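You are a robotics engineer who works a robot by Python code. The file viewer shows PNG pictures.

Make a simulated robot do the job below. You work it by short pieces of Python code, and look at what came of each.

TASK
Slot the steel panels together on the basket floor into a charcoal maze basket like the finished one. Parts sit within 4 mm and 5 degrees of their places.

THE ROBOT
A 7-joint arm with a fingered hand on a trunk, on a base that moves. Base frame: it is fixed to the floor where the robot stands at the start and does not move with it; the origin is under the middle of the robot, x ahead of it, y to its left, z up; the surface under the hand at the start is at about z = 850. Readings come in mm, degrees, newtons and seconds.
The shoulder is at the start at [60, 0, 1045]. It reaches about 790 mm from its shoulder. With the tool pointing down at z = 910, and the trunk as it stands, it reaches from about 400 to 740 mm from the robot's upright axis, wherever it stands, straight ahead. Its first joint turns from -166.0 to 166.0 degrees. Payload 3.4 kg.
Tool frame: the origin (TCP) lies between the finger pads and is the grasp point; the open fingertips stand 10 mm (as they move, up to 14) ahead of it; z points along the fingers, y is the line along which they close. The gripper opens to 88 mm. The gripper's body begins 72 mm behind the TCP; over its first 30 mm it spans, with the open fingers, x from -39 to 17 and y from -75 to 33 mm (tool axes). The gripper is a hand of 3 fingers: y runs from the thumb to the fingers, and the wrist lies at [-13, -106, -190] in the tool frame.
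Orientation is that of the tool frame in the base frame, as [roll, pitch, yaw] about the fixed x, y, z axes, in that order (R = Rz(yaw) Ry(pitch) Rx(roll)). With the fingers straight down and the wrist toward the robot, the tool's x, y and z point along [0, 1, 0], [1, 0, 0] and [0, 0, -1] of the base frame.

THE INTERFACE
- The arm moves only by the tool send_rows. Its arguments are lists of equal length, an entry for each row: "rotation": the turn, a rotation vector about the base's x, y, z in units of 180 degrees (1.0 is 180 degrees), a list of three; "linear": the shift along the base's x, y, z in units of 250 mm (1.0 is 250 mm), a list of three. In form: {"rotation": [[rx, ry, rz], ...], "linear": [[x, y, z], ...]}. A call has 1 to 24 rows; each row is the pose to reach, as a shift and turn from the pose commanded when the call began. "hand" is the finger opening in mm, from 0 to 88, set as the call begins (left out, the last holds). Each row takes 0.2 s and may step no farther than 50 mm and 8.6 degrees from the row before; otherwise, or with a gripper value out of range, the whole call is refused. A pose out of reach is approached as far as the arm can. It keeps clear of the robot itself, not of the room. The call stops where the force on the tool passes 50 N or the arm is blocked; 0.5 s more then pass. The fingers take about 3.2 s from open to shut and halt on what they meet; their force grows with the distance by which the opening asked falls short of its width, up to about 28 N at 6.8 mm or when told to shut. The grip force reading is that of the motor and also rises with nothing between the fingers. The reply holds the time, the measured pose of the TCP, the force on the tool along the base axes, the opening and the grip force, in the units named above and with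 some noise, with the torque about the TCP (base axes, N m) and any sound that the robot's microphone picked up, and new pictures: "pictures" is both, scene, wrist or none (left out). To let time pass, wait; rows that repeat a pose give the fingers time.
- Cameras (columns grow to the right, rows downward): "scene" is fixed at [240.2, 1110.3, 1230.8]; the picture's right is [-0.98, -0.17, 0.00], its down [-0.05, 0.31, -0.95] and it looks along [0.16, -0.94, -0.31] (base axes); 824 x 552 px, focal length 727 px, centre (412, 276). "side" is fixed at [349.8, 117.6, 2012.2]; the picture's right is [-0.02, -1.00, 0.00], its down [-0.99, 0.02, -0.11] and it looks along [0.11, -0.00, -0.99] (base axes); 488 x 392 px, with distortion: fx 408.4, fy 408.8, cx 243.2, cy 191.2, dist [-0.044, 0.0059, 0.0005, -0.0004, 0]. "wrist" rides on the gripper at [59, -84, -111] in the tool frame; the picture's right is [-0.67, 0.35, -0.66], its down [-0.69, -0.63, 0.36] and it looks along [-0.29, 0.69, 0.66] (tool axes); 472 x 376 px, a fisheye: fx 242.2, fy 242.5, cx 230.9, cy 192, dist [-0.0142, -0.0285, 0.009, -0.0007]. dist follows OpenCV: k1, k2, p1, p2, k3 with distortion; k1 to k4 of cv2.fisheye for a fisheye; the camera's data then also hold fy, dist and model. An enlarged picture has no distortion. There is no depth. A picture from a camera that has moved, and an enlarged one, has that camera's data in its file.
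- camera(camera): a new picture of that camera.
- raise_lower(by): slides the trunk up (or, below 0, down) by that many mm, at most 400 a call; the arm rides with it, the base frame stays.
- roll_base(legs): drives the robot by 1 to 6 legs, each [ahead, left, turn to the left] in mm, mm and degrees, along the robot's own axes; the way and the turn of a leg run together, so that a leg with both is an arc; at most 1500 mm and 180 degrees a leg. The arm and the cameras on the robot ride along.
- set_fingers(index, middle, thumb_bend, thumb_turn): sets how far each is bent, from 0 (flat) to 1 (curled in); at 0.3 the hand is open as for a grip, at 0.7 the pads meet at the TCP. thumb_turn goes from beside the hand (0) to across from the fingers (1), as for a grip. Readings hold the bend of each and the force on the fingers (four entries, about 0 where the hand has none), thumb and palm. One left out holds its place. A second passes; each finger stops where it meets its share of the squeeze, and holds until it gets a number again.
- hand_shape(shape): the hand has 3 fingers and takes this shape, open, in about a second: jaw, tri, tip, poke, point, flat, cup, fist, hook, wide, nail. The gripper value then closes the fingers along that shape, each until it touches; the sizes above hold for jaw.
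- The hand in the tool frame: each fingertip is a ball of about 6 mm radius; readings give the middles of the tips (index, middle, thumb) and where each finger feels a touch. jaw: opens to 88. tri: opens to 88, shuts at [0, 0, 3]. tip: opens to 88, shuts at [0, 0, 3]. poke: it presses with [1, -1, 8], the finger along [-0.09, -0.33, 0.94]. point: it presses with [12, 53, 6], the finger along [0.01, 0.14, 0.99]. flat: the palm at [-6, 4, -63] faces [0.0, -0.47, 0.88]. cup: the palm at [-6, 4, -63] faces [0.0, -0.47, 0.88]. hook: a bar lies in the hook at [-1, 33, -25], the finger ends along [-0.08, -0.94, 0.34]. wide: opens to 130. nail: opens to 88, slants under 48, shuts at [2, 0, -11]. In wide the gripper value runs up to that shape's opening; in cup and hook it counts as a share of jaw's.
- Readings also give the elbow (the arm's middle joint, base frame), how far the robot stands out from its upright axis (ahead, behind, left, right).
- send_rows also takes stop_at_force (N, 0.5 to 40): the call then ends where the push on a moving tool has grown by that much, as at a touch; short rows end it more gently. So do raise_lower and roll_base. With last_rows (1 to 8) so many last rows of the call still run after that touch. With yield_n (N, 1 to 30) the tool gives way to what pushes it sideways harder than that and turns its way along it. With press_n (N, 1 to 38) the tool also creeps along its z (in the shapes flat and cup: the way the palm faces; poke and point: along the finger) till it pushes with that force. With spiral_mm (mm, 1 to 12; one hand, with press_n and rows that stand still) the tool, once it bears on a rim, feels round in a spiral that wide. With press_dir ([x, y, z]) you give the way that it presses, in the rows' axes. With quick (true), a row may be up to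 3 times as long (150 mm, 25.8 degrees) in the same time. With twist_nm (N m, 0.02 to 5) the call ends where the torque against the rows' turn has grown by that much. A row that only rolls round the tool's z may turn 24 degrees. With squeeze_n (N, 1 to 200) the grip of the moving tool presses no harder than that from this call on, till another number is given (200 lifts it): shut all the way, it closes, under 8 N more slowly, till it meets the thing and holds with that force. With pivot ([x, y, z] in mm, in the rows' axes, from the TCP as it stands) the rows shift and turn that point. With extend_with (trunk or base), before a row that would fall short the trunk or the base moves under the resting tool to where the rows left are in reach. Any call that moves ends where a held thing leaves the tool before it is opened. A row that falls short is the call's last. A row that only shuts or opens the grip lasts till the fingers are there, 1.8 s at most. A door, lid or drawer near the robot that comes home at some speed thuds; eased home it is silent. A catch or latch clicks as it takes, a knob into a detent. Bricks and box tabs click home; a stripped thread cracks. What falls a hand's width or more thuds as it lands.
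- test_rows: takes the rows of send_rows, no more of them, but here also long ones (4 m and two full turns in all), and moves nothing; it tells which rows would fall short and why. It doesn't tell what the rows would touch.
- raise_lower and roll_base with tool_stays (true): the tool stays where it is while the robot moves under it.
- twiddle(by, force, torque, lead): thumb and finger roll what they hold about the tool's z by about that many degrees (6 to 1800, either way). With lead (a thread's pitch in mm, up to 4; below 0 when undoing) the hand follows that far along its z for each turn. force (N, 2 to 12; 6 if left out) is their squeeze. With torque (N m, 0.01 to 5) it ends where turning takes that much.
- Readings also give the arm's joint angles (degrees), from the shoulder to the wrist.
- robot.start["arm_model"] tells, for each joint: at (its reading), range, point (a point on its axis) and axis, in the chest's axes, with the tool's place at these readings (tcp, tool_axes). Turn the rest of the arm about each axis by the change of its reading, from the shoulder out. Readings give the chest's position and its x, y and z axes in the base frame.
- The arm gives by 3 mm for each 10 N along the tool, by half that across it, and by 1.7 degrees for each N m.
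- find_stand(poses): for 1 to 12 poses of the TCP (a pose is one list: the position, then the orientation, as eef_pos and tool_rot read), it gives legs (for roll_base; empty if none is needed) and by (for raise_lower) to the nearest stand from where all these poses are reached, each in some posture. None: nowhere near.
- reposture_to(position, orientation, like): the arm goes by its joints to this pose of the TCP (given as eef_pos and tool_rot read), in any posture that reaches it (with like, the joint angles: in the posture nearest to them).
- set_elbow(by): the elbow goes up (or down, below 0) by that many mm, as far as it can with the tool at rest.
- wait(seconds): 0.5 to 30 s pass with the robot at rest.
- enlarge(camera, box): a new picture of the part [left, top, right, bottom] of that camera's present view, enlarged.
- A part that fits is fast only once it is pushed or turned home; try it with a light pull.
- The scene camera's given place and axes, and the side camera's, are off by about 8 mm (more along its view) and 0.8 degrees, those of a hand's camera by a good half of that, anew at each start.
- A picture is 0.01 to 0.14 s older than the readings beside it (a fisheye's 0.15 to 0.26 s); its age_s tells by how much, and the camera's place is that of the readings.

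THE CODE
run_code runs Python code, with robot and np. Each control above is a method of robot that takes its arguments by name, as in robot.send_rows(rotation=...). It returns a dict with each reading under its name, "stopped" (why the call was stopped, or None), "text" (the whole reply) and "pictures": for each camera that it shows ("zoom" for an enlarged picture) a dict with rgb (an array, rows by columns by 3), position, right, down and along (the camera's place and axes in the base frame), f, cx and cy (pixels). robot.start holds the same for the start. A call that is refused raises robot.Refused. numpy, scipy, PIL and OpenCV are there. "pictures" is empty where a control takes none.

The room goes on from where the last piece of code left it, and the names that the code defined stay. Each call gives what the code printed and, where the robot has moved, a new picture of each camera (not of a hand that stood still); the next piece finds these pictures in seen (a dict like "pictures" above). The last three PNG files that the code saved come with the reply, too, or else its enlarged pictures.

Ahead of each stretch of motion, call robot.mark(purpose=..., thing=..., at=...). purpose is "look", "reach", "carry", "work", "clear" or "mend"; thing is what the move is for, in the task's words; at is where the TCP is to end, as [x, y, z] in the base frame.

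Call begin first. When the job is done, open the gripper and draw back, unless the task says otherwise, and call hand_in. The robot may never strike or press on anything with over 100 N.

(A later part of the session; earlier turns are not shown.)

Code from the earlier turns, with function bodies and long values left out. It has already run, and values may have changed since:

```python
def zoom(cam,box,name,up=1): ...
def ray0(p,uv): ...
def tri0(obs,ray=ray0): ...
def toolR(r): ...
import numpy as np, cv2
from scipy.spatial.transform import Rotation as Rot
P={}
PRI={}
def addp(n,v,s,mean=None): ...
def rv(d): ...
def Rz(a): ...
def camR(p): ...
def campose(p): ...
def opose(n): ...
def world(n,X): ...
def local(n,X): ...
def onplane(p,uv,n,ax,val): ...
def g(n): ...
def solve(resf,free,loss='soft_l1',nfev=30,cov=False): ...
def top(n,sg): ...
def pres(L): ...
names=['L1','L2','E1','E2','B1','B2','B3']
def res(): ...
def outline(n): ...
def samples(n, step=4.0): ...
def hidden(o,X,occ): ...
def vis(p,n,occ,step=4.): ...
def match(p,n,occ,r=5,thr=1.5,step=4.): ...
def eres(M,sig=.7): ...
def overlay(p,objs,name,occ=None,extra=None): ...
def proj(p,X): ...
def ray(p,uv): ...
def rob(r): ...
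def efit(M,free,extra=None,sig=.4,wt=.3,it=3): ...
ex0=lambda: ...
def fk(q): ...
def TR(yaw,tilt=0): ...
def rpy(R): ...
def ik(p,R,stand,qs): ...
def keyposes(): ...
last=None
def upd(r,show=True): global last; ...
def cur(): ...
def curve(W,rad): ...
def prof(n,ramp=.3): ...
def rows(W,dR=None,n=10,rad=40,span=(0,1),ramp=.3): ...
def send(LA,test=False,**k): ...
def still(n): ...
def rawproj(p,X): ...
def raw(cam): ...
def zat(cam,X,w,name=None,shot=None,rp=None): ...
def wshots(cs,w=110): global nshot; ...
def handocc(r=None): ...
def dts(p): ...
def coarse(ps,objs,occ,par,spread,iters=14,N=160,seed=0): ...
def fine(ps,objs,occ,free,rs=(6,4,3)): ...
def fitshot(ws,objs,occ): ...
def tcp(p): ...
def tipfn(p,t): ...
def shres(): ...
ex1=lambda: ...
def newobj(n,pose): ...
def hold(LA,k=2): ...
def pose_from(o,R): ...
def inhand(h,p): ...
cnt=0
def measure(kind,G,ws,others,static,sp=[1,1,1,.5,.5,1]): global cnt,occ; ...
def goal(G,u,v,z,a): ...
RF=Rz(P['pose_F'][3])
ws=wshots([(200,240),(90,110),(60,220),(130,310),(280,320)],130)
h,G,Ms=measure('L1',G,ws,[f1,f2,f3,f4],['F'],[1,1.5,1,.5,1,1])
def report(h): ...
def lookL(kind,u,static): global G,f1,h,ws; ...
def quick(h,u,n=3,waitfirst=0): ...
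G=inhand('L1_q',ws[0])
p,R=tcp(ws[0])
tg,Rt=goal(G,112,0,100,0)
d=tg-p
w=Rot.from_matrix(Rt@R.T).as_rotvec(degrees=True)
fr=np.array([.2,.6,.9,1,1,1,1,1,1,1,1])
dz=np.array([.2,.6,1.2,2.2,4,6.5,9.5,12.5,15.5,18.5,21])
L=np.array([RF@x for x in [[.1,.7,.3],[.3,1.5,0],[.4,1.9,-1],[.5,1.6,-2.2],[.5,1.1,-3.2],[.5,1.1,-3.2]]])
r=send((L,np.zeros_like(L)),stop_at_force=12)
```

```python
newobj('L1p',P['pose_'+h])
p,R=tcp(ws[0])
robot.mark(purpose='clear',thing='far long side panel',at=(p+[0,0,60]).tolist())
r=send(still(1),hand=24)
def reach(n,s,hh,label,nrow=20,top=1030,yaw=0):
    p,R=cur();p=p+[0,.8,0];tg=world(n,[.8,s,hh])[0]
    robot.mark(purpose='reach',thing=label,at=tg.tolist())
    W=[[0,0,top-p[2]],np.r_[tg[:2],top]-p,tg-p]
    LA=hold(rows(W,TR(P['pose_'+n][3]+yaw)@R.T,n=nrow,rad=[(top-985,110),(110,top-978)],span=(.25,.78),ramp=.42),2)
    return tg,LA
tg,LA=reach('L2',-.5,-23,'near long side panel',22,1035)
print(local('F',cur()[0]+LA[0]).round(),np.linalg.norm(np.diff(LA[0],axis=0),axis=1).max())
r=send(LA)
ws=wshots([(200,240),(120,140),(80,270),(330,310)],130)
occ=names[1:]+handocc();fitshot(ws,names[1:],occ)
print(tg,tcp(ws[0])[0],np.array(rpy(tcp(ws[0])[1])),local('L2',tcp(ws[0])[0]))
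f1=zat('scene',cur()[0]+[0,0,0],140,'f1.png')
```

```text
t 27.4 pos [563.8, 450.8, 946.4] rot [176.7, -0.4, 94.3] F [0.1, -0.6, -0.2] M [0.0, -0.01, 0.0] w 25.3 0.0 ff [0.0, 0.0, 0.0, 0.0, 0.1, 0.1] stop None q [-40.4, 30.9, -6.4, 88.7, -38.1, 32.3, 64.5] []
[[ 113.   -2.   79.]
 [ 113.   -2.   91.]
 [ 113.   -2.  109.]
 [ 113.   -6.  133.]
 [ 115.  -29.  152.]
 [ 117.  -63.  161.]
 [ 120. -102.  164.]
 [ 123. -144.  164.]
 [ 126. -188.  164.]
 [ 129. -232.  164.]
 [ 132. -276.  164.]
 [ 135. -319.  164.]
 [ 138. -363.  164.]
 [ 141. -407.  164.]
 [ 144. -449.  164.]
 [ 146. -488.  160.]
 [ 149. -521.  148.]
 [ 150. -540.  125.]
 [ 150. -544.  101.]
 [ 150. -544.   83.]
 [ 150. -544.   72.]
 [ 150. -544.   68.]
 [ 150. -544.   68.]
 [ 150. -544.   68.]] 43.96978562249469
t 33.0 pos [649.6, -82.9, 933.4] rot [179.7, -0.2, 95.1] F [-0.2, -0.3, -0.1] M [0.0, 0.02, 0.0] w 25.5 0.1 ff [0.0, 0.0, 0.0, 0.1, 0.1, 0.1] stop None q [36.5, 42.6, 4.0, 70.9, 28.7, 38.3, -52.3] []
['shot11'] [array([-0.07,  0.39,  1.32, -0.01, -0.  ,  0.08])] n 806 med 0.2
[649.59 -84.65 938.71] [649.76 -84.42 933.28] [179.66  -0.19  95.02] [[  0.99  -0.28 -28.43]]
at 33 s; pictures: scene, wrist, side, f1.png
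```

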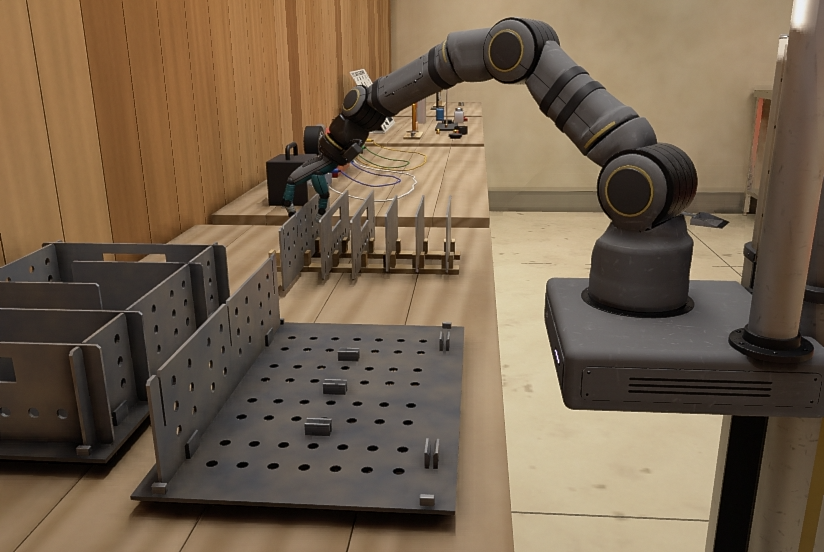

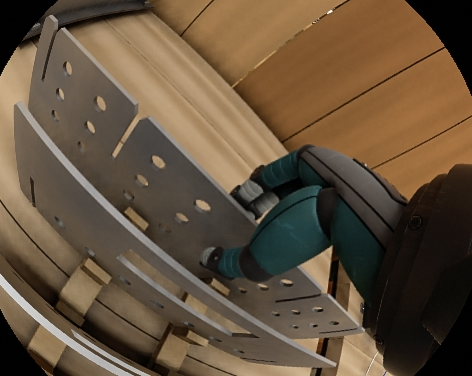

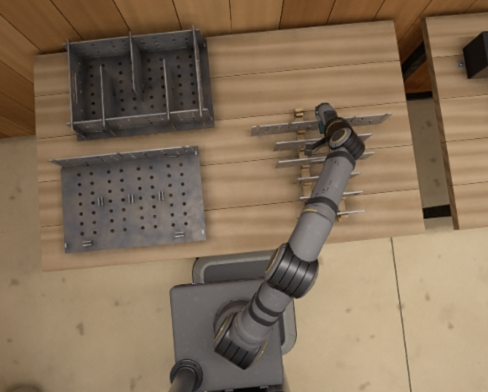

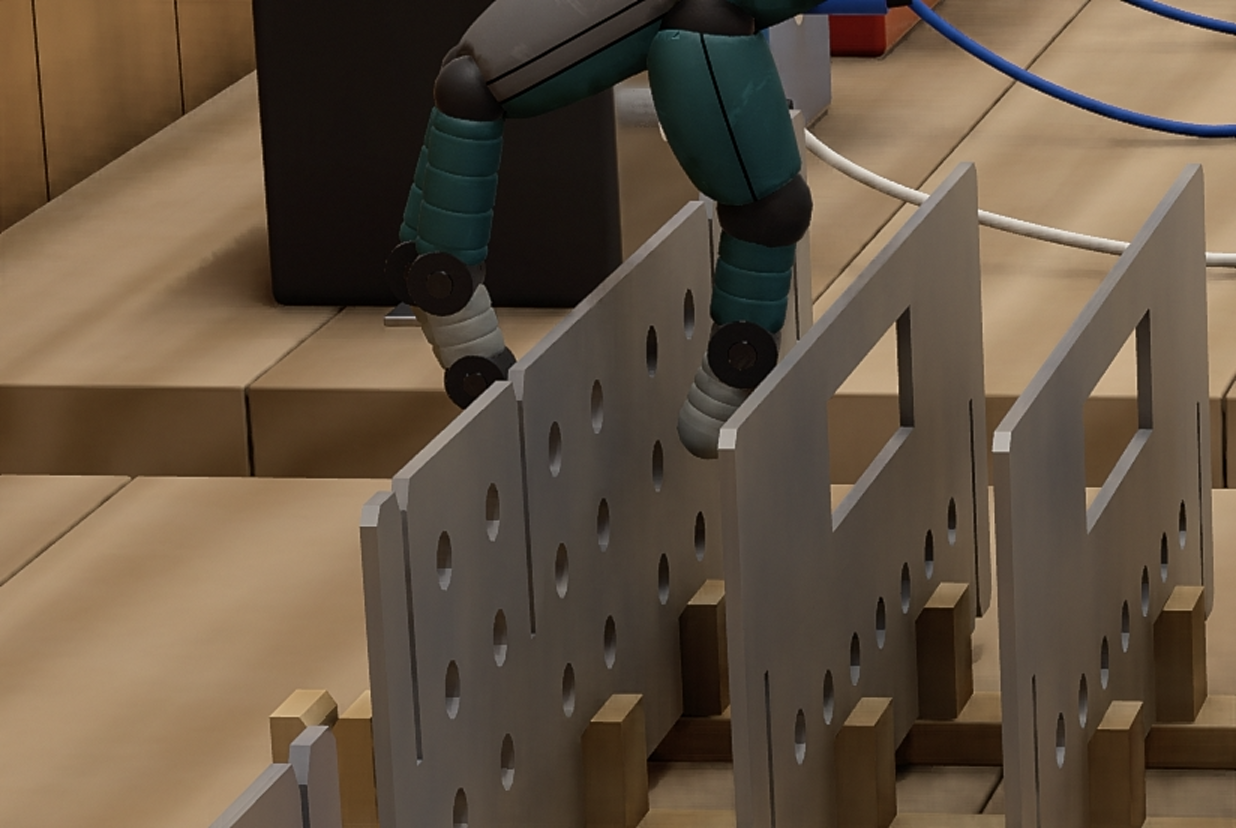

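```python
r=send(still(1),hand=0);print(r['fingertips'])
G=inhand('L2',ws[0])
ws=wshots([(200,240),(120,140),(80,270),(330,310)],130)
h,G,Ms=measure('L2',G,ws,[zat('scene',cur()[0],140)],names[2:]);report(h)
assert r['grasp_force']>24 and r['finger forces'][4]>20
p,R=tcp(ws[0]);tg,Rt=goal(G,-112,0,100+16+12,0)
robot.mark(purpose='carry',thing='near long side panel',at=goal(G,-112,0,100,0)[0].tolist())
W=[[0,0,140],np.r_[tg[:2]-p[:2],125],tg-p]
LA=hold(rows(W,Rt@R.T,n=23,rad=[(35,70),(110,70)],span=(.25,.8),ramp=.42),1)
print(local('F',p+LA[0]).round().T,np.linalg.norm(np.diff(LA[0],axis=0),axis=1).max())
t=send(LA,test=True)['text'];print(t);assert t.startswith('every')
r=send(LA);upd(robot.wait(seconds=.5));print(last['fingertips'])
lookL('L2',-112,['F','L1p'])
```

```text
t 34.8 pos [649.8, -84.1, 932.3] rot [179.7, -0.2, 95.1] F [0.8, 0.1, 0.1] M [0.01, -0.08, 0.04] w 0.0 27.2 ff [15.9, 10.9, 0.2, 0.0, 26.0, 0.0] stop None q [36.5, 42.6, 4.0, 70.9, 28.8, 38.3, -52.4] ['touch: [[5.6, 1.0, 2.3], [-10.3, 0.6, 1.9], [0.0, -1.8, 1.8]]']
[[5.1, 3.8, 2.0], [-10.6, 4.5, 3.3], [0.4, -5.9, 1.7]]
['shot12'] [array([-0.33,  0.77,  0.75,  0.01,  0.01,  0.06])] n 491 med 0.25
['pose_L2_7'] [array([648.08, -84.24, 961.58,   5.26,   0.02,  -0.36])] n 643 med 0.36
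tcp [649.55 -83.47 932.36] [179.69  -0.2   95.05] vs reading [-0.25  0.63  0.06] tcp in panel [  1.35   0.62 -29.23]
in hand [ -0.53  -1.38 -29.23] [-0.18 -0.06  0.21]
[[ 149.11 -352.36   -8.99]
 [ 149.21 -413.36   -8.99]
 [ 149.63 -671.36   -9.02]
 [ 149.73 -732.36   -9.03]
 [ 148.78 -542.37   90.99]]
[[ 150.  150.  150.  150.  150.  145.  127.  108.   87.   66.   45.   23.    2.  -19.  -40.  -59.  -78.  -94. -105. -110. -111. -111. -111. -111.]
 [-542. -542. -542. -542. -542. -531. -494. -453. -410. -366. -322. -278. -234. -190. -147. -106.  -68.  -35.  -11.   -1.    1.    1.    1.    1.]
 [  66.   78.   97.  123.  156.  190.  200.  199.  198.  197.  196.  194.  193.  192.  191.  190.  187.  176.  157.  134.  115.  103.   99.   99.]] 48.76672017193156
every row is in reach
fingertips at the last pose, as now bent (base frame): [[343.0, 437.0, 967.0], [345.0, 422.0, 966.0], [334.0, 431.0, 967.0]]
t 40.6 pos [340.0, 433.0, 970.3] rot [-179.8, -0.1, 94.8] F [-0.3, -0.7, -7.1] M [0.01, 0.04, 0.05] w 0.0 27.9 ff [15.9, 9.2, 0.1, 0.0, 24.9, 0.0] stop None q [31.5, -24.1, 82.1, 125.7, -9.3, 35.4, 61.7] ['touch: [[6.4, 1.0, 2.2], [-9.1, 0.2, 3.0], [-0.3, -2.5, 1.0]]']
t 41.1 pos [339.9, 433.2, 970.2] rot [-179.8, 0.0, 94.8] F [-0.3, 0.7, -8.1] M [0.01, 0.02, 0.02] w 0.0 28.5 ff [15.9, 9.3, 0.0, 0.0, 24.9, 0.0] stop None q [31.6, -24.2, 82.2, 125.7, -9.3, 35.4, 61.7] ['touch: [[6.3, 0.7, 1.8], [-8.8, -0.5, 3.0], [0.3, -3.1, 2.5]]']
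[[5.5, 4.8, 2.0], [-9.7, 2.7, 2.3], [0.4, -5.9, 1.7]]
['shot13'] [array([0.7 , 1.63, 0.94, 0.05, 0.1 , 0.1 ])] n 129 med 0.09
['pose_L2_8'] [array([339.91, 432.09, 998.57,   1.73,   0.84,   2.07])] n 1227 med 0.37
tcp [340.16 433.1  969.9 ] [-179.85   -0.08   94.86] vs reading [ 0.26 -0.1  -0.3 ] tcp in panel [  1.31   0.58 -28.65]
in hand [ -0.95  -0.4  -28.67] [ 0.82  1.9  -3.13]
[[-103.66  190.93   30.7 ]
 [-107.34  130.05   29.82]
 [-122.9  -127.46   26.09]
 [-126.58 -188.34   25.21]
 [-111.6    -0.36  127.88]]
at 41 s; pictures: scene, wrist, side, f1.png
```

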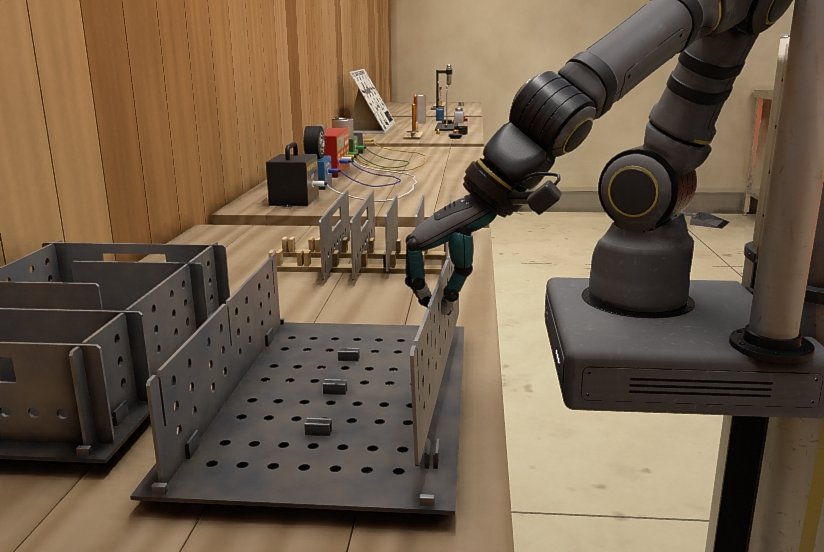

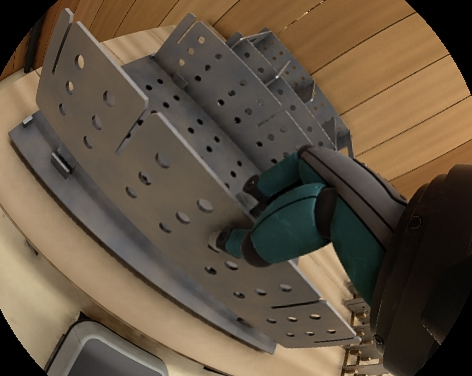

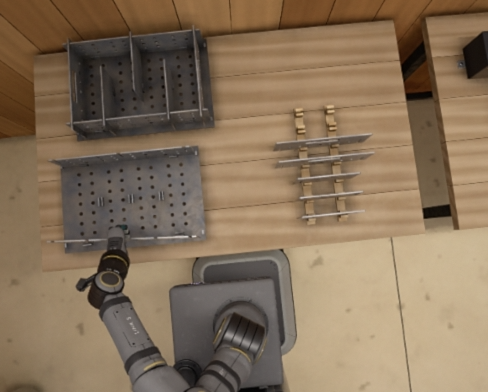

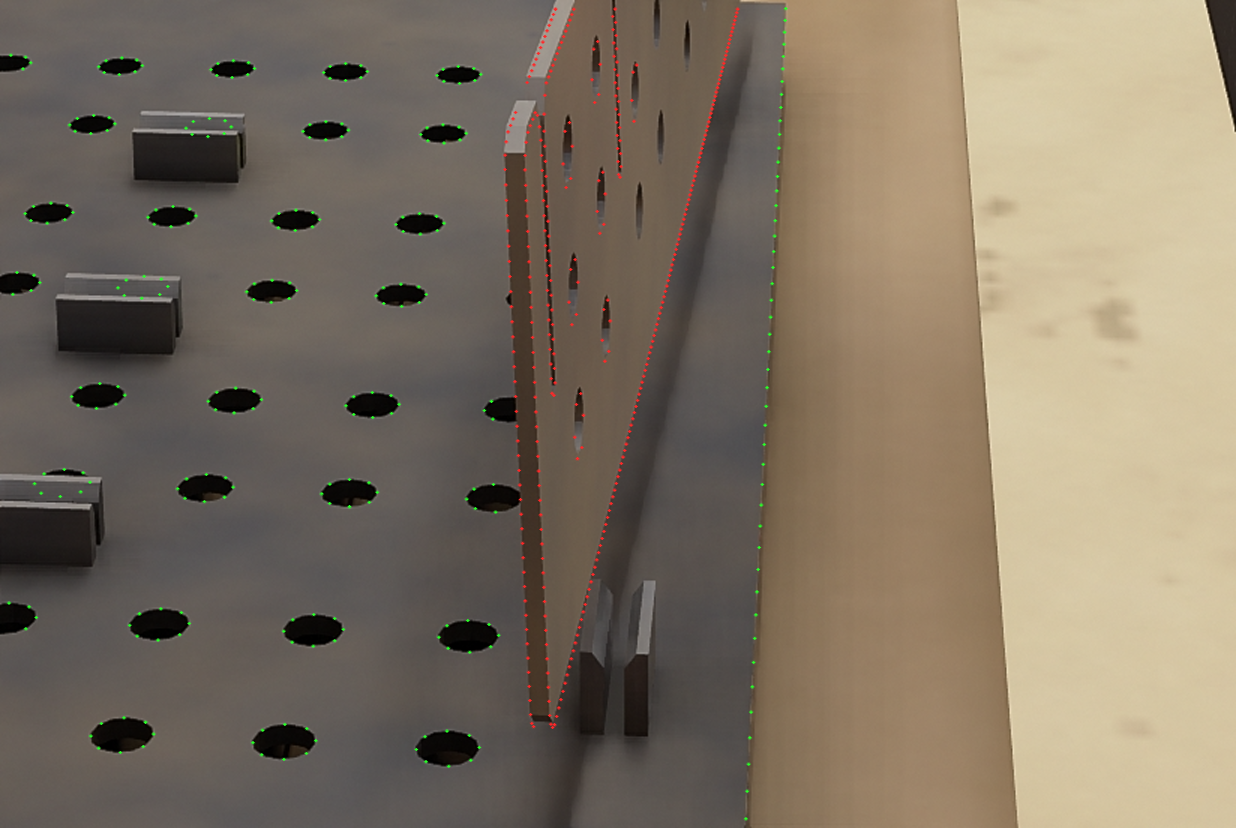

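```python
def measure(kind,G,ws,others,static,sp=[1,1,1,.5,.5,1]):
    global cnt,occ
    cnt+=1;o,R=tcp(ws[0]);h=newobj(kind+'_%d'%cnt,pose_from(o+R@G[0],R@G[1]))
    occ=[s for s in static if s!='F']+[h]+handocc()
    coarse(ws,[h],occ,'pose_'+h,sp);fine(ws,[h],occ,['pose_'+h]);G=inhand(h,ws[0])
    Ms=fitshot(ws,static,occ)
    o,R=tcp(ws[0]);newobj(h,pose_from(o+R@G[0],R@G[1]));s=ws[0]['shot'];PRI[s][1][:]=[3,3,3,1,1,1]
    for r_ in(7,4,3):
        M=[m for m in (match(p,h,occ,r_) for p in ws+others) if m]+Ms
        efit(M,['pose_'+h,s],it=2)
    print('joint',P['pose_'+h],[round(float(np.median(np.abs(eres([m],1)))),2) for m in M])
    o,R=tcp(ws[0])
    print('tcp',o,np.array(rpy(R)),'vs reading',o-cur()[0],'tcp in panel',local(h,o)[0])
    return h,inhand(h,ws[0]),Ms
def lookL(kind,u,static):
    global f1,ws,h,G
    f1=zat('scene',world('F',[u,140,60])[0],240)
    f2=zat('scene',world('F',[u,-120,60])[0],200)
    f3=zat('side',world('F',[u,130,100])[0],90);f4=zat('side',world('F',[u,-130,100])[0],90)
    ws=wshots([(200,240),(90,80),(60,170),(220,90),(280,320)],130)
    h,G,Ms=measure(kind,G,ws,[f1,f2,f3,f4],static,[1,1.5,1,.8,1,1]);report(h)
    overlay(f1,[h,'F'],'f1.png',occ)
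lookL('L2',-112,['F','L1p']);print(last['elbow'])
```

```text
['pose_L2_9'] [array([339.12, 430.15, 997.94,   1.66,   0.81,   1.91])] n 610 med 0.16
['shot14'] [array([0.86, 1.51, 1.03, 0.06, 0.14, 0.11])] n 541 med 0.16
joint [339.96 432.07 998.91   1.73   0.9    2.12] [0.19, 0.18, 0.21, 0.31, 0.17, 0.4, 0.6, 0.34, 0.34, 0.27, 0.39, 0.28, 0.58, 0.25, 0.17, 0.41]
tcp [340.3  433.16 970.13] [-179.74   -0.11   94.83] vs reading [ 0.4  -0.04 -0.07] tcp in panel [  1.44   0.63 -28.76]
in hand [ -1.    -0.56 -28.78] [ 0.85  1.82 -3.1 ]
[[-103.68  191.03   31.26]
 [-107.36  130.14   30.31]
 [-122.93 -127.35   26.29]
 [-126.61 -188.24   25.34]
 [-111.55   -0.38  128.22]]
[30.5, 207.5, 1284.9]
at 41 s; pictures: f1.png
```

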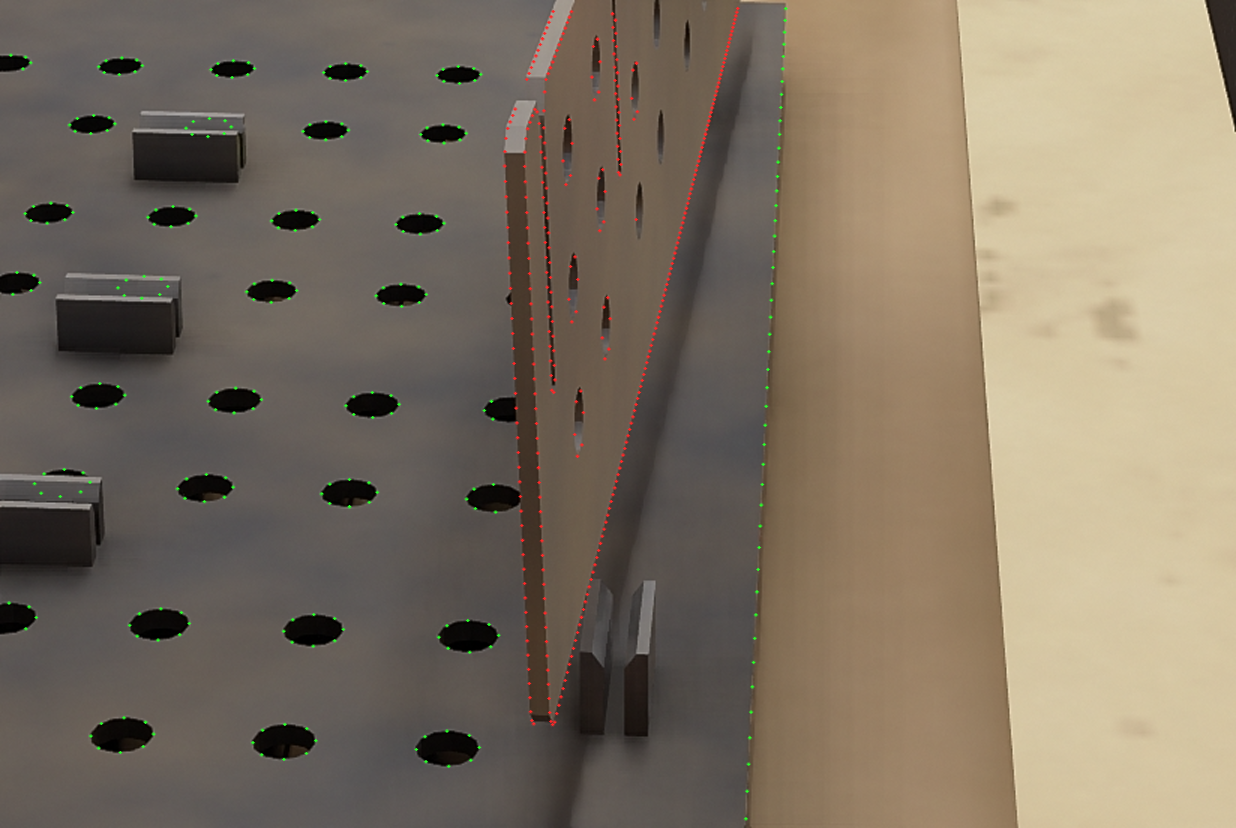

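```python
p,R=tcp(ws[0]);tg,Rt=goal(G,-112,0,100+16+4.5,0)
print(tg-p,Rot.from_matrix(Rt@R.T).as_rotvec(degrees=True))
r=send(hold(rows([tg-p],Rt@R.T,n=8,ramp=.5),2));print(r['fingertips'])
lookL('L2',-112,['F','L1p'])
```

```text
[ 0.56  0.01 -7.7 ] [-0.78 -2.17  3.44]
t 43.2 pos [341.1, 432.8, 962.5] rot [178.1, 1.2, 98.1] F [0.8, -0.3, -7.6] M [0.02, -0.01, 0.02] w 0.0 28.2 ff [15.5, 9.4, 0.1, 0.0, 25.1, 0.0] stop None q [31.9, -24.3, 83.8, 127.6, -13.0, 31.8, 62.8] ['touch: [[5.2, 0.5, 2.2], [-9.2, 0.1, 3.4], [-1.0, -3.1, 2.1]]']
[[5.5, 4.8, 2.0], [-9.7, 2.7, 2.3], [0.4, -5.9, 1.7]]
['pose_L2_10'] [array([338.63, 431.35, 990.92,   4.65,  -0.25,   0.04])] n 618 med 0.16
['shot15'] [array([ 1.62,  1.11, -0.01,  0.02,  0.07,  0.08])] n 490 med 0.17
joint [340.4  432.18 991.08   4.82  -0.16   0.22] [0.2, 0.16, 0.23, 0.33, 0.16, 0.18, 0.16, 0.33, 0.3, 0.7, 0.35, 0.18, 0.19, 0.36, 0.25, 1.05]
tcp [341.67 432.86 962.33] [178.18   1.2   98.26] vs reading [ 0.57  0.06 -0.17] tcp in panel [  1.43   0.65 -28.74]
in hand [ -1.09  -0.44 -28.76] [ 0.98  2.08 -3.46]
[[-110.31  189.37   19.82]
 [-110.69  128.38   20.  ]
 [-112.28 -129.62   20.78]
 [-112.66 -190.62   20.97]
 [-111.1    -0.32  120.39]]
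at 43 s; pictures: scene, wrist, side, f1.png
```

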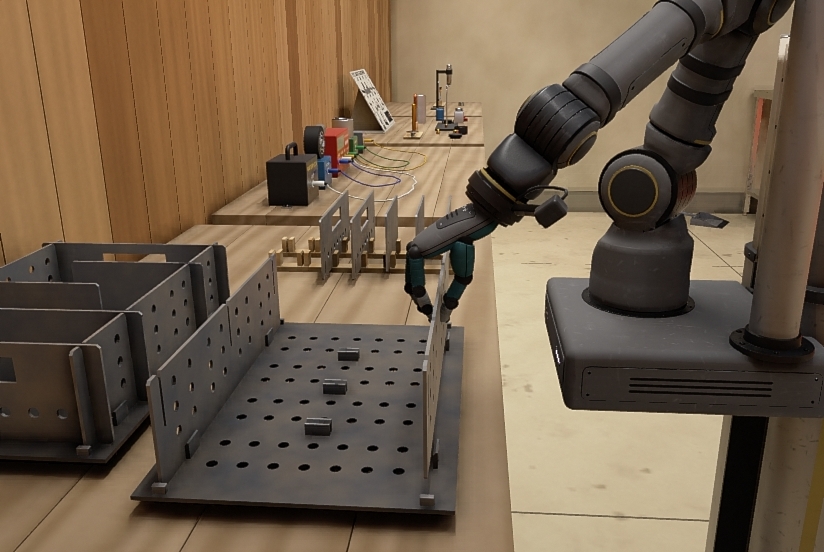

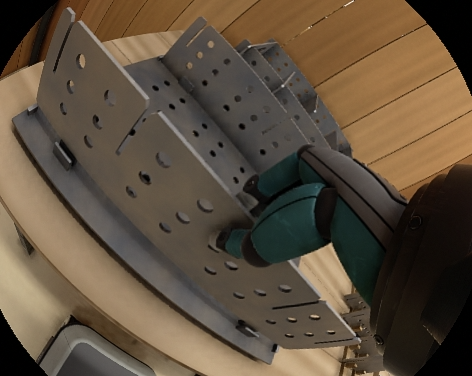

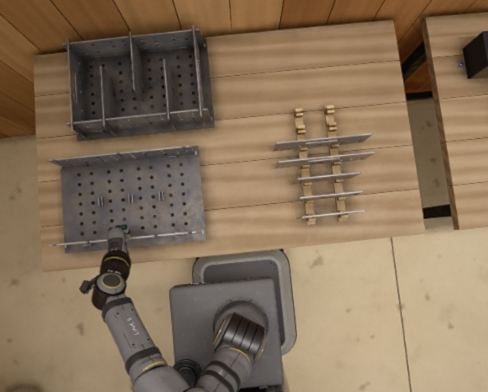

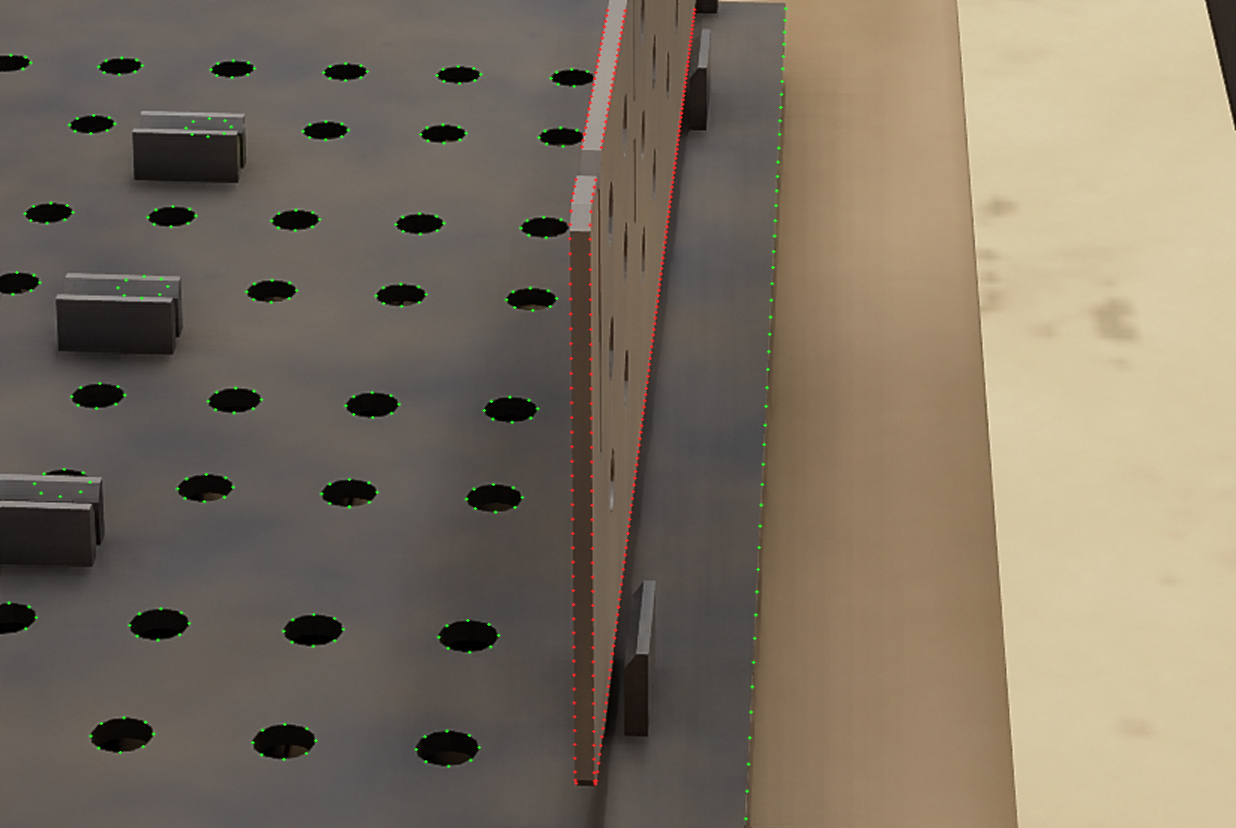

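```python
p,R=tcp(ws[0]);tg,Rt=goal(G,-112,0,100,0)
d=tg-p;w=Rot.from_matrix(Rt@R.T).as_rotvec(degrees=True);print(d,w)
fr=np.array([.2,.6,.9,1,1,1,1,1,1,1,1,1]);dz=np.array([.3,1,2,3.5,5.5,8,11,14,17,20,22.5,24])
r=send((np.c_[fr*d[0],fr*d[1],-dz],fr[:,None]*w),stop_at_force=11);print(r['fingertips'])
lookL('L2',-112,['F','L1p'])
```

```text
[ -0.83   0.34 -20.38] [ 0.18 -0.21  0.35]
t 46.3 pos [340.5, 431.3, 941.2] rot [177.9, 0.8, 98.8] F [1.1, 0.1, 1.2] M [-0.02, -0.03, 0.02] w 0.0 28.0 ff [15.5, 11.3, 0.0, 0.0, 25.7, 0.1] stop None q [36.1, -23.1, 89.5, 129.7, -18.0, 28.0, 68.9] ['touch: [[4.8, 1.3, 1.6], [-7.6, 0.6, 3.3], [0.9, -2.0, 1.8]]']
[[5.5, 4.8, 2.0], [-7.9, 2.3, 3.5], [0.4, -5.9, 1.7]]
['pose_L2_11'] [array([338.15, 430.49, 969.82,   5.18,   0.03,  -0.05])] n 600 med 0.16
['shot16'] [array([ 1.1 ,  1.45,  0.89, -0.01,  0.03, -0.01])] n 504 med 0.18
joint [339.15 431.98 970.48   5.15   0.01  -0.11] [0.21, 0.17, 0.13, 0.45, 0.14, 0.2, 0.17, 0.37, 0.28, 0.06, 0.32, 0.19, 0.08, 0.24, 0.19, 0.21]
tcp [340.53 432.77 940.99] [177.92   0.8   98.66] vs reading [ 0.03  1.47 -0.21] tcp in panel [  1.39   0.66 -29.49]
in hand [ -0.98  -0.41 -29.51] [ 0.74  2.   -3.52]
[[-112.12  189.58   -0.22]
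 [-112.14  128.58   -0.22]
 [-112.21 -129.42   -0.2 ]
 [-112.23 -190.42   -0.19]
 [-112.36   -0.41   99.79]]
at 46 s; pictures: scene, wrist, side, f1.png
```

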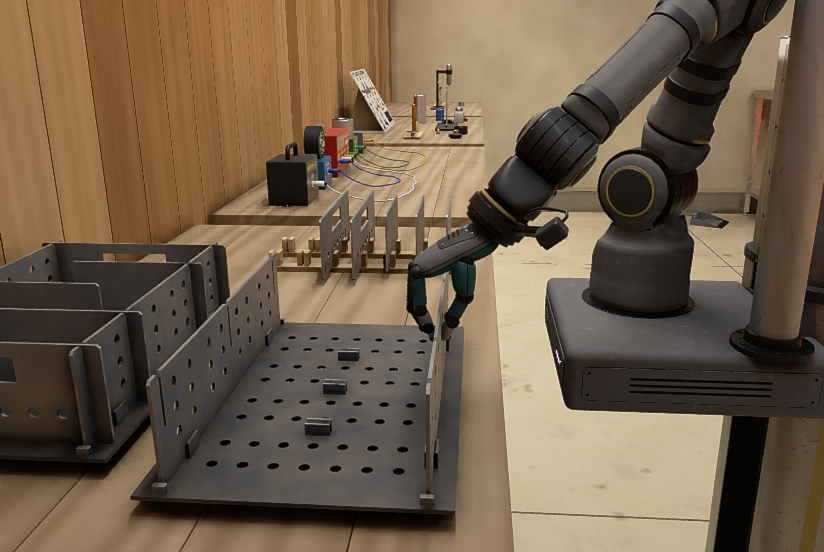

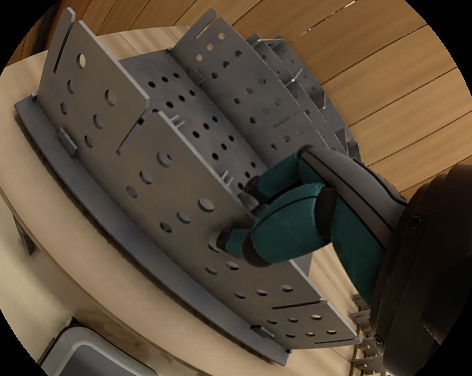

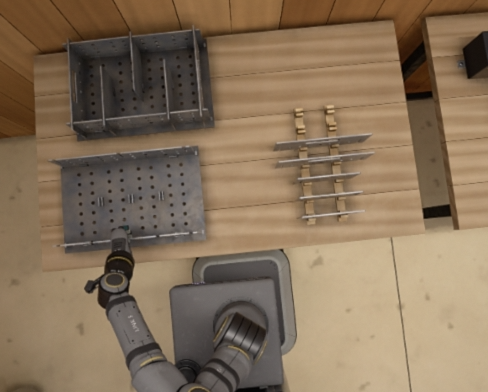

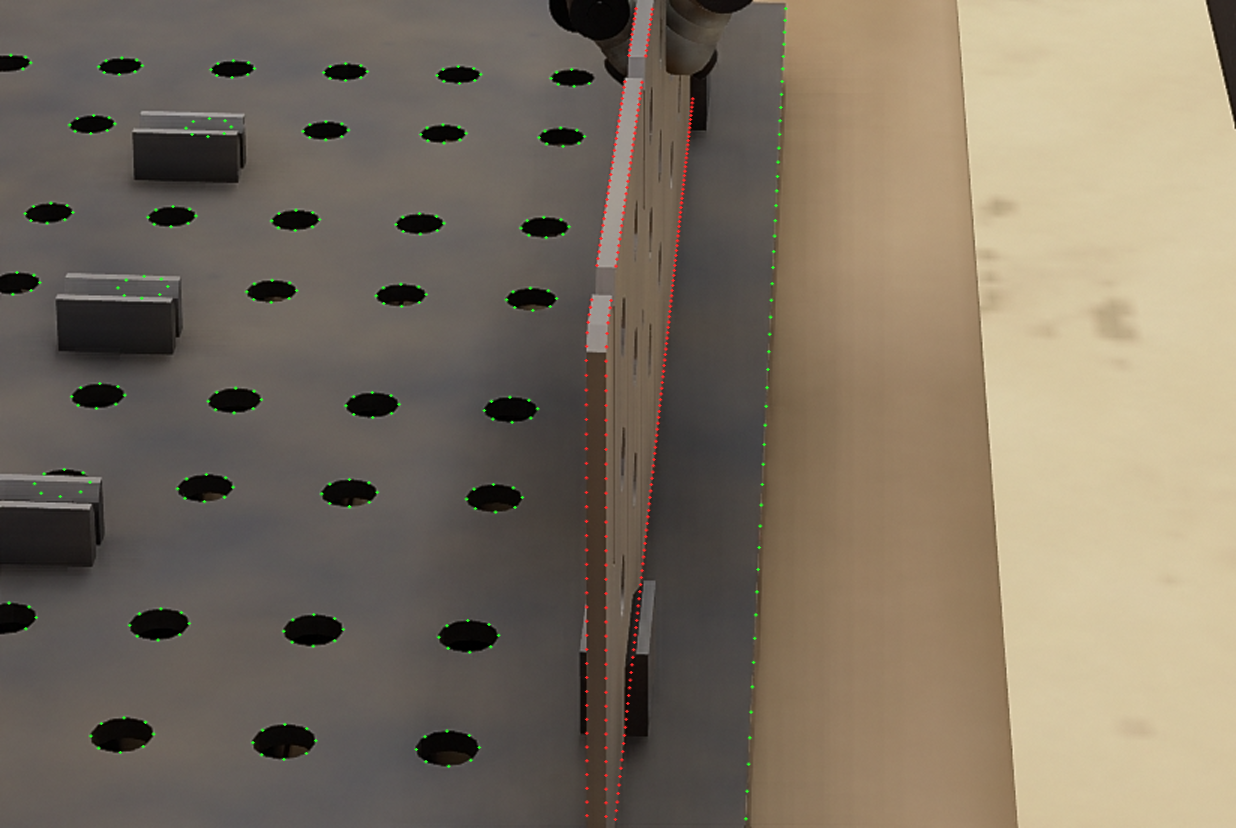

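```python
newobj('L2p',P['pose_'+h])
p,R=tcp(ws[0])
robot.mark(purpose='clear',thing='near long side panel',at=(p+[0,0,60]).tolist())
r=send(still(1),hand=22)
tg,LA=reach('E1',-.3,-44,'first end panel',22,1035)
print(local('F',cur()[0]+LA[0]).round().T,np.linalg.norm(np.diff(LA[0],axis=0),axis=1).max())
t=send(LA,test=True)['text'];print(t);assert t.startswith('every')
r=send(LA)
def lookR(n):
    global ws,occ,f1
    left=names[names.index(n):]
    ws=wshots([(200,240),(120,170),(80,270),(280,310)],130)
    occ=left+handocc();fitshot(ws,left,occ)
    print(tcp(ws[0])[0],np.array(rpy(tcp(ws[0])[1])),'tcp in panel',local(n,tcp(ws[0])[0]))
    f1=zat('scene',cur()[0]+[0,0,10],140,'f1.png')
lookR('E1')
```

```text
t 48.5 pos [340.6, 431.3, 941.4] rot [178.0, 0.8, 98.5] F [1.1, 0.4, 0.0] M [0.0, -0.01, 0.01] w 20.9 0.1 ff [0.0, 0.1, 0.1, 0.0, 0.0, 0.0] stop None q [36.0, -23.0, 89.4, 129.6, -18.0, 28.1, 68.8] []
[[-111. -111. -111. -109. -100.  -86.  -71.  -54.  -36.  -19.   -2.   16.   33.   51.   68.   83.   95.  100.  100.  100.  100.  100.  100.  100.]
 [  -1.   -1.   -1.   -6.  -30.  -65. -105. -148. -193. -237. -282. -327. -372. -417. -460. -499. -531. -544. -544. -544. -544. -544. -544. -544.]
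 [  75.   87.  107.  133.  153.  162.  164.  164.  164.  164.  164.  164.  164.  164.  164.  158.  140.  110.   83.   63.   51.   47.   47.   47.]] 48.21935525835253
every row is in reach
fingertips at the last pose, as now bent (base frame): [[616.0, -83.0, 910.0], [617.0, -97.0, 911.0], [582.0, -91.0, 912.0]]
t 54.4 pos [598.6, -87.2, 914.9] rot [179.9, 0.0, 95.3] F [-0.3, -0.2, -0.4] M [-0.01, 0.02, -0.04] w 20.9 0.1 ff [0.0, 0.0, 0.1, 0.0, 0.0, 0.1] stop None q [21.9, 36.5, -20.9, 87.0, 57.1, 40.1, -75.4] []
['shot17'] [array([-0.73,  0.89,  0.09, -0.01, -0.  , -0.01])] n 682 med 0.26
[598.59 -87.12 914.85] [179.94   0.    95.36] tcp in panel [[ -0.22   1.74 -46.83]]
at 54 s; pictures: scene, wrist, side, f1.png
```

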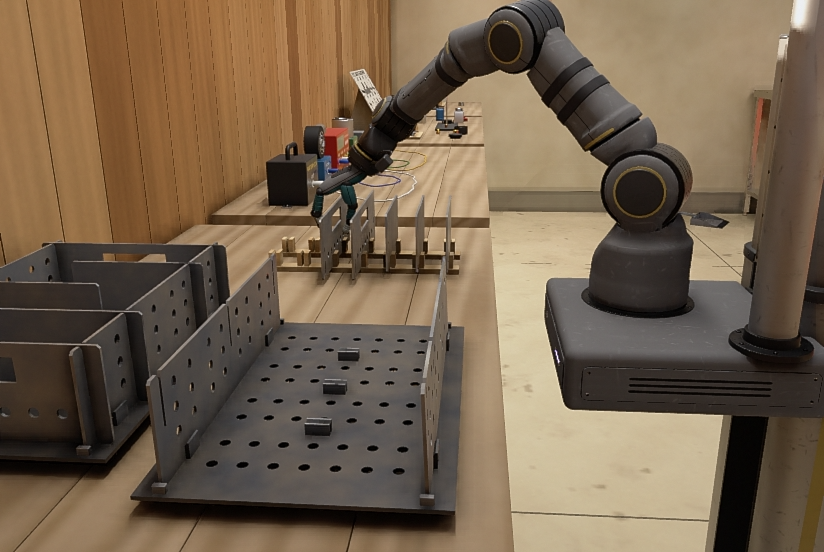

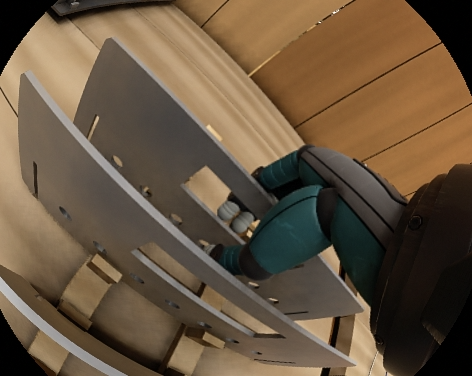

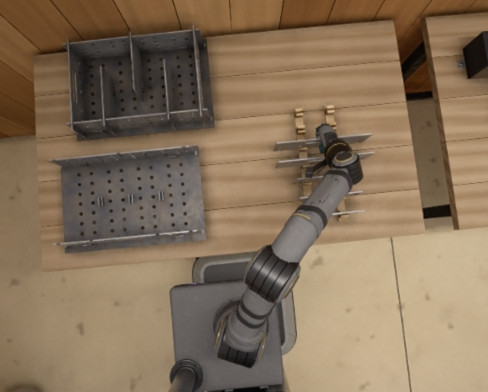

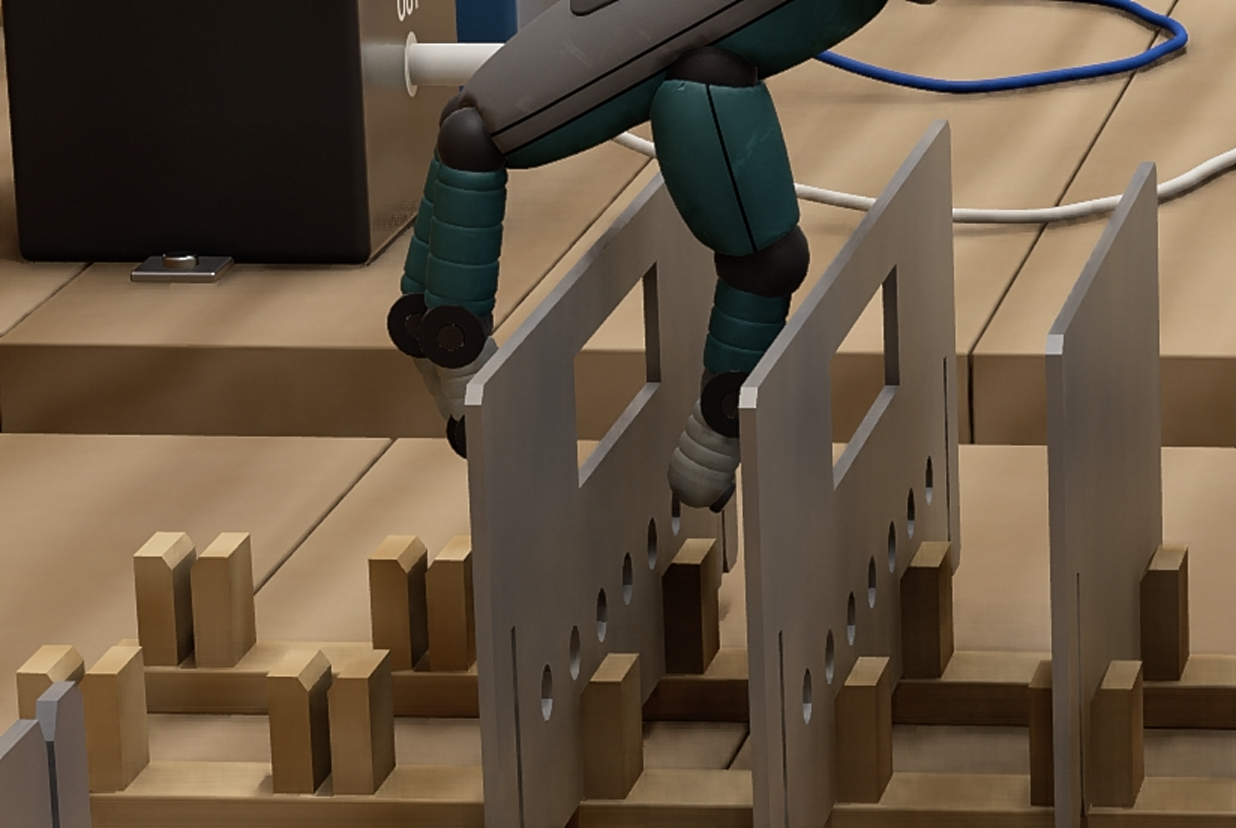

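```python
def grip(n,s,static):
    global G,h,ws
    l=local(n,tcp(ws[0])[0])[0];d=Rz(P['pose_'+n][3])@[.8-l[0],s-l[1],0]
    if np.linalg.norm(d)>.9: r=send((np.array([d*.7]+[d]*6),np.zeros((7,3))),hand=0)
    else: r=send(still(1),hand=0)
    print(r['fingertips'])
    G=inhand(n,ws[0]);ws=wshots([(200,240),(120,170),(80,270),(280,310),(120,80)],130)
    h,G,Ms=measure(n,G,ws,[zat('scene',cur()[0],140)],static);report(h)
def checkplaced(objs,name=None):
    ps=[zat('scene',world('F',[u,v,60])[0],w) for u,v,w in[(112,150,260),(112,-120,200),(-112,150,260),(-112,-120,200)]]+[zat('side',world('F',[u,v,60])[0],100) for u in(70,-70) for v in(110,-110)]
    oc=objs+handocc()
    if 'pose_F0' not in P: P['pose_F0']=P['pose_F'].copy()
    keep=P['pose_F'].copy();fine(ps,['F'],oc,['pose_F']);print('floor shift',P['pose_F']-P['pose_F0'])
    if np.abs(P['pose_F']-keep)[:3].max()<.3: P['pose_F']=keep
    for n in objs:
        fine(ps,[n],oc,['pose_'+n],(8,5,3));Lh={'L':190,'E':130,'B':85}[n[0]]
        print(n,local('F',world(n,[[0,Lh,0],[0,-Lh,0],[0,Lh,-100],[0,-Lh,-100]])).round(1).tolist())
    if name: overlay(ps[0],objs+['F'],name,oc)
    return ps
grip('E1',-.2,names[3:])
checkplaced(['L1p','L2p'])
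def carryplan(u,v,a,label,hover=12,nrow=23,span=(.24,.98),lift=132):
    p,R=tcp(ws[0]);tg,Rt=goal(G,u,v,200+hover,a)
    robot.mark(purpose='carry',thing=label,at=goal(G,u,v,100,a)[0].tolist())
    e=tg-p;dirn=np.r_[e[:2],0]/np.linalg.norm(e[:2])
    W=[[0,0,lift+6],np.r_[e[:2],lift+6]-dirn*25,e]
    LA=hold(rows(W,Rt@R.T,n=nrow,rad=[(28,60),(80,30)],span=span,ramp=.36),1)
    print(np.c_[local('F',p+LA[0]),LA[1][:,2]].round().T,np.linalg.norm(np.diff(LA[0],axis=0),axis=1).max(),np.linalg.norm(np.diff(LA[1],axis=0),axis=1).max())
    print(send(LA,test=True)['text']);return LA
LA=carryplan(0,-172,90,'first end panel',span=(.3,1))
```

```text
t 56.2 pos [599.2, -90.1, 914.1] rot [179.8, 0.0, 95.3] F [1.5, 1.3, -0.4] M [-0.01, -0.05, -0.02] w 0.0 27.9 ff [18.2, 8.6, 0.1, 0.0, 25.4, 0.0] stop None q [22.2, 36.8, -20.8, 86.7, 57.3, 40.3, -75.7] ['touch: [[4.9, 0.1, 4.6], [-10.1, -0.1, 3.1], [-0.4, -2.7, 1.9]]']
[[5.5, 3.5, 4.1], [-10.4, 3.3, 1.7], [0.5, -7.1, 1.7]]
['pose_E1_12'] [array([594.47, -89.56, 962.75,   5.27,   0.  ,  -2.8 ])] n 193 med 0.22
['shot18'] [array([ 0.28,  0.3 , -0.96,  0.01,  0.08,  0.02])] n 574 med 0.27
joint [594.68 -89.19 961.64   5.28   0.01  -2.74] [0.29, 0.3, 0.28, 0.16, 0.19, 0.24, 0.31, 0.26, 0.17, 0.31, 1.07, 0.16, 0.4]
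tcp [599.08 -88.75 913.82] [179.91   0.01  95.39] vs reading [-0.12  1.35 -0.28] tcp in panel [  2.13   0.02 -47.98]
in hand [ -0.03  -4.35 -47.83] [ 0.02 -2.65 -0.12]
[[  99.73 -430.48   -8.83]
 [ 100.14 -654.48   -8.84]
 [  95.15 -542.49   91.05]]
['pose_F'] [array([451.03, 442.59, 870.68,   5.17,   0.01,   0.  ])] n 1526 med 0.49
floor shift [ 0.01  0.06 -0.01 -0.   -0.   -0.  ]
['pose_L1p'] [array([562.45, 452.77, 970.68,   5.1 ,   0.01,  -0.01])] n 1285 med 0.23
L1p [[112.1, 190.2, 100.0], [111.7, -189.8, 100.0], [112.1, 190.2, 0.0], [111.7, -189.8, -0.0]]
['pose_L2p'] [array([339.75, 435.24, 971.03,   5.19,   0.68,   0.37])] n 662 med 0.51
L2p [[-111.5, 192.8, 102.6], [-111.4, -187.2, 98.1], [-112.2, 193.9, 2.6], [-112.1, -186.0, -1.9]]
[[ 100.  100.  100.  100.  100.  100.   99.   93.   85.   77.   69.   61.   54.   46.   38.   30.   23.   16.   11.    6.    3.    1.   -0.   -0.]
 [-542. -542. -542. -542. -542. -542. -540. -516. -487. -458. -429. -400. -371. -342. -313. -284. -257. -231. -210. -192. -179. -172. -170. -170.]
 [  46.   55.   68.   87.  110.  136.  163.  178.  181.  181.  181.  181.  181.  181.  181.  181.  181.  180.  177.  174.  169.  166.  164.  164.]
 [   0.    0.    0.    0.    0.    0.    0.    1.    4.    9.   15.   22.   30.   37.   45.   53.   60.   68.   75.   81.   86.   89.   90.   90.]] 30.094208497039336 7.596749643628131
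every row is in reach
fingertips at the last pose, as now bent (base frame): [[462.0, 272.0, 1031.0], [477.0, 275.0, 1033.0], [468.0, 264.0, 1033.0]]
at 56 s; pictures: scene, wrist, side, 301_zoom.png, 303_zoom.png, 305_zoom.png
```

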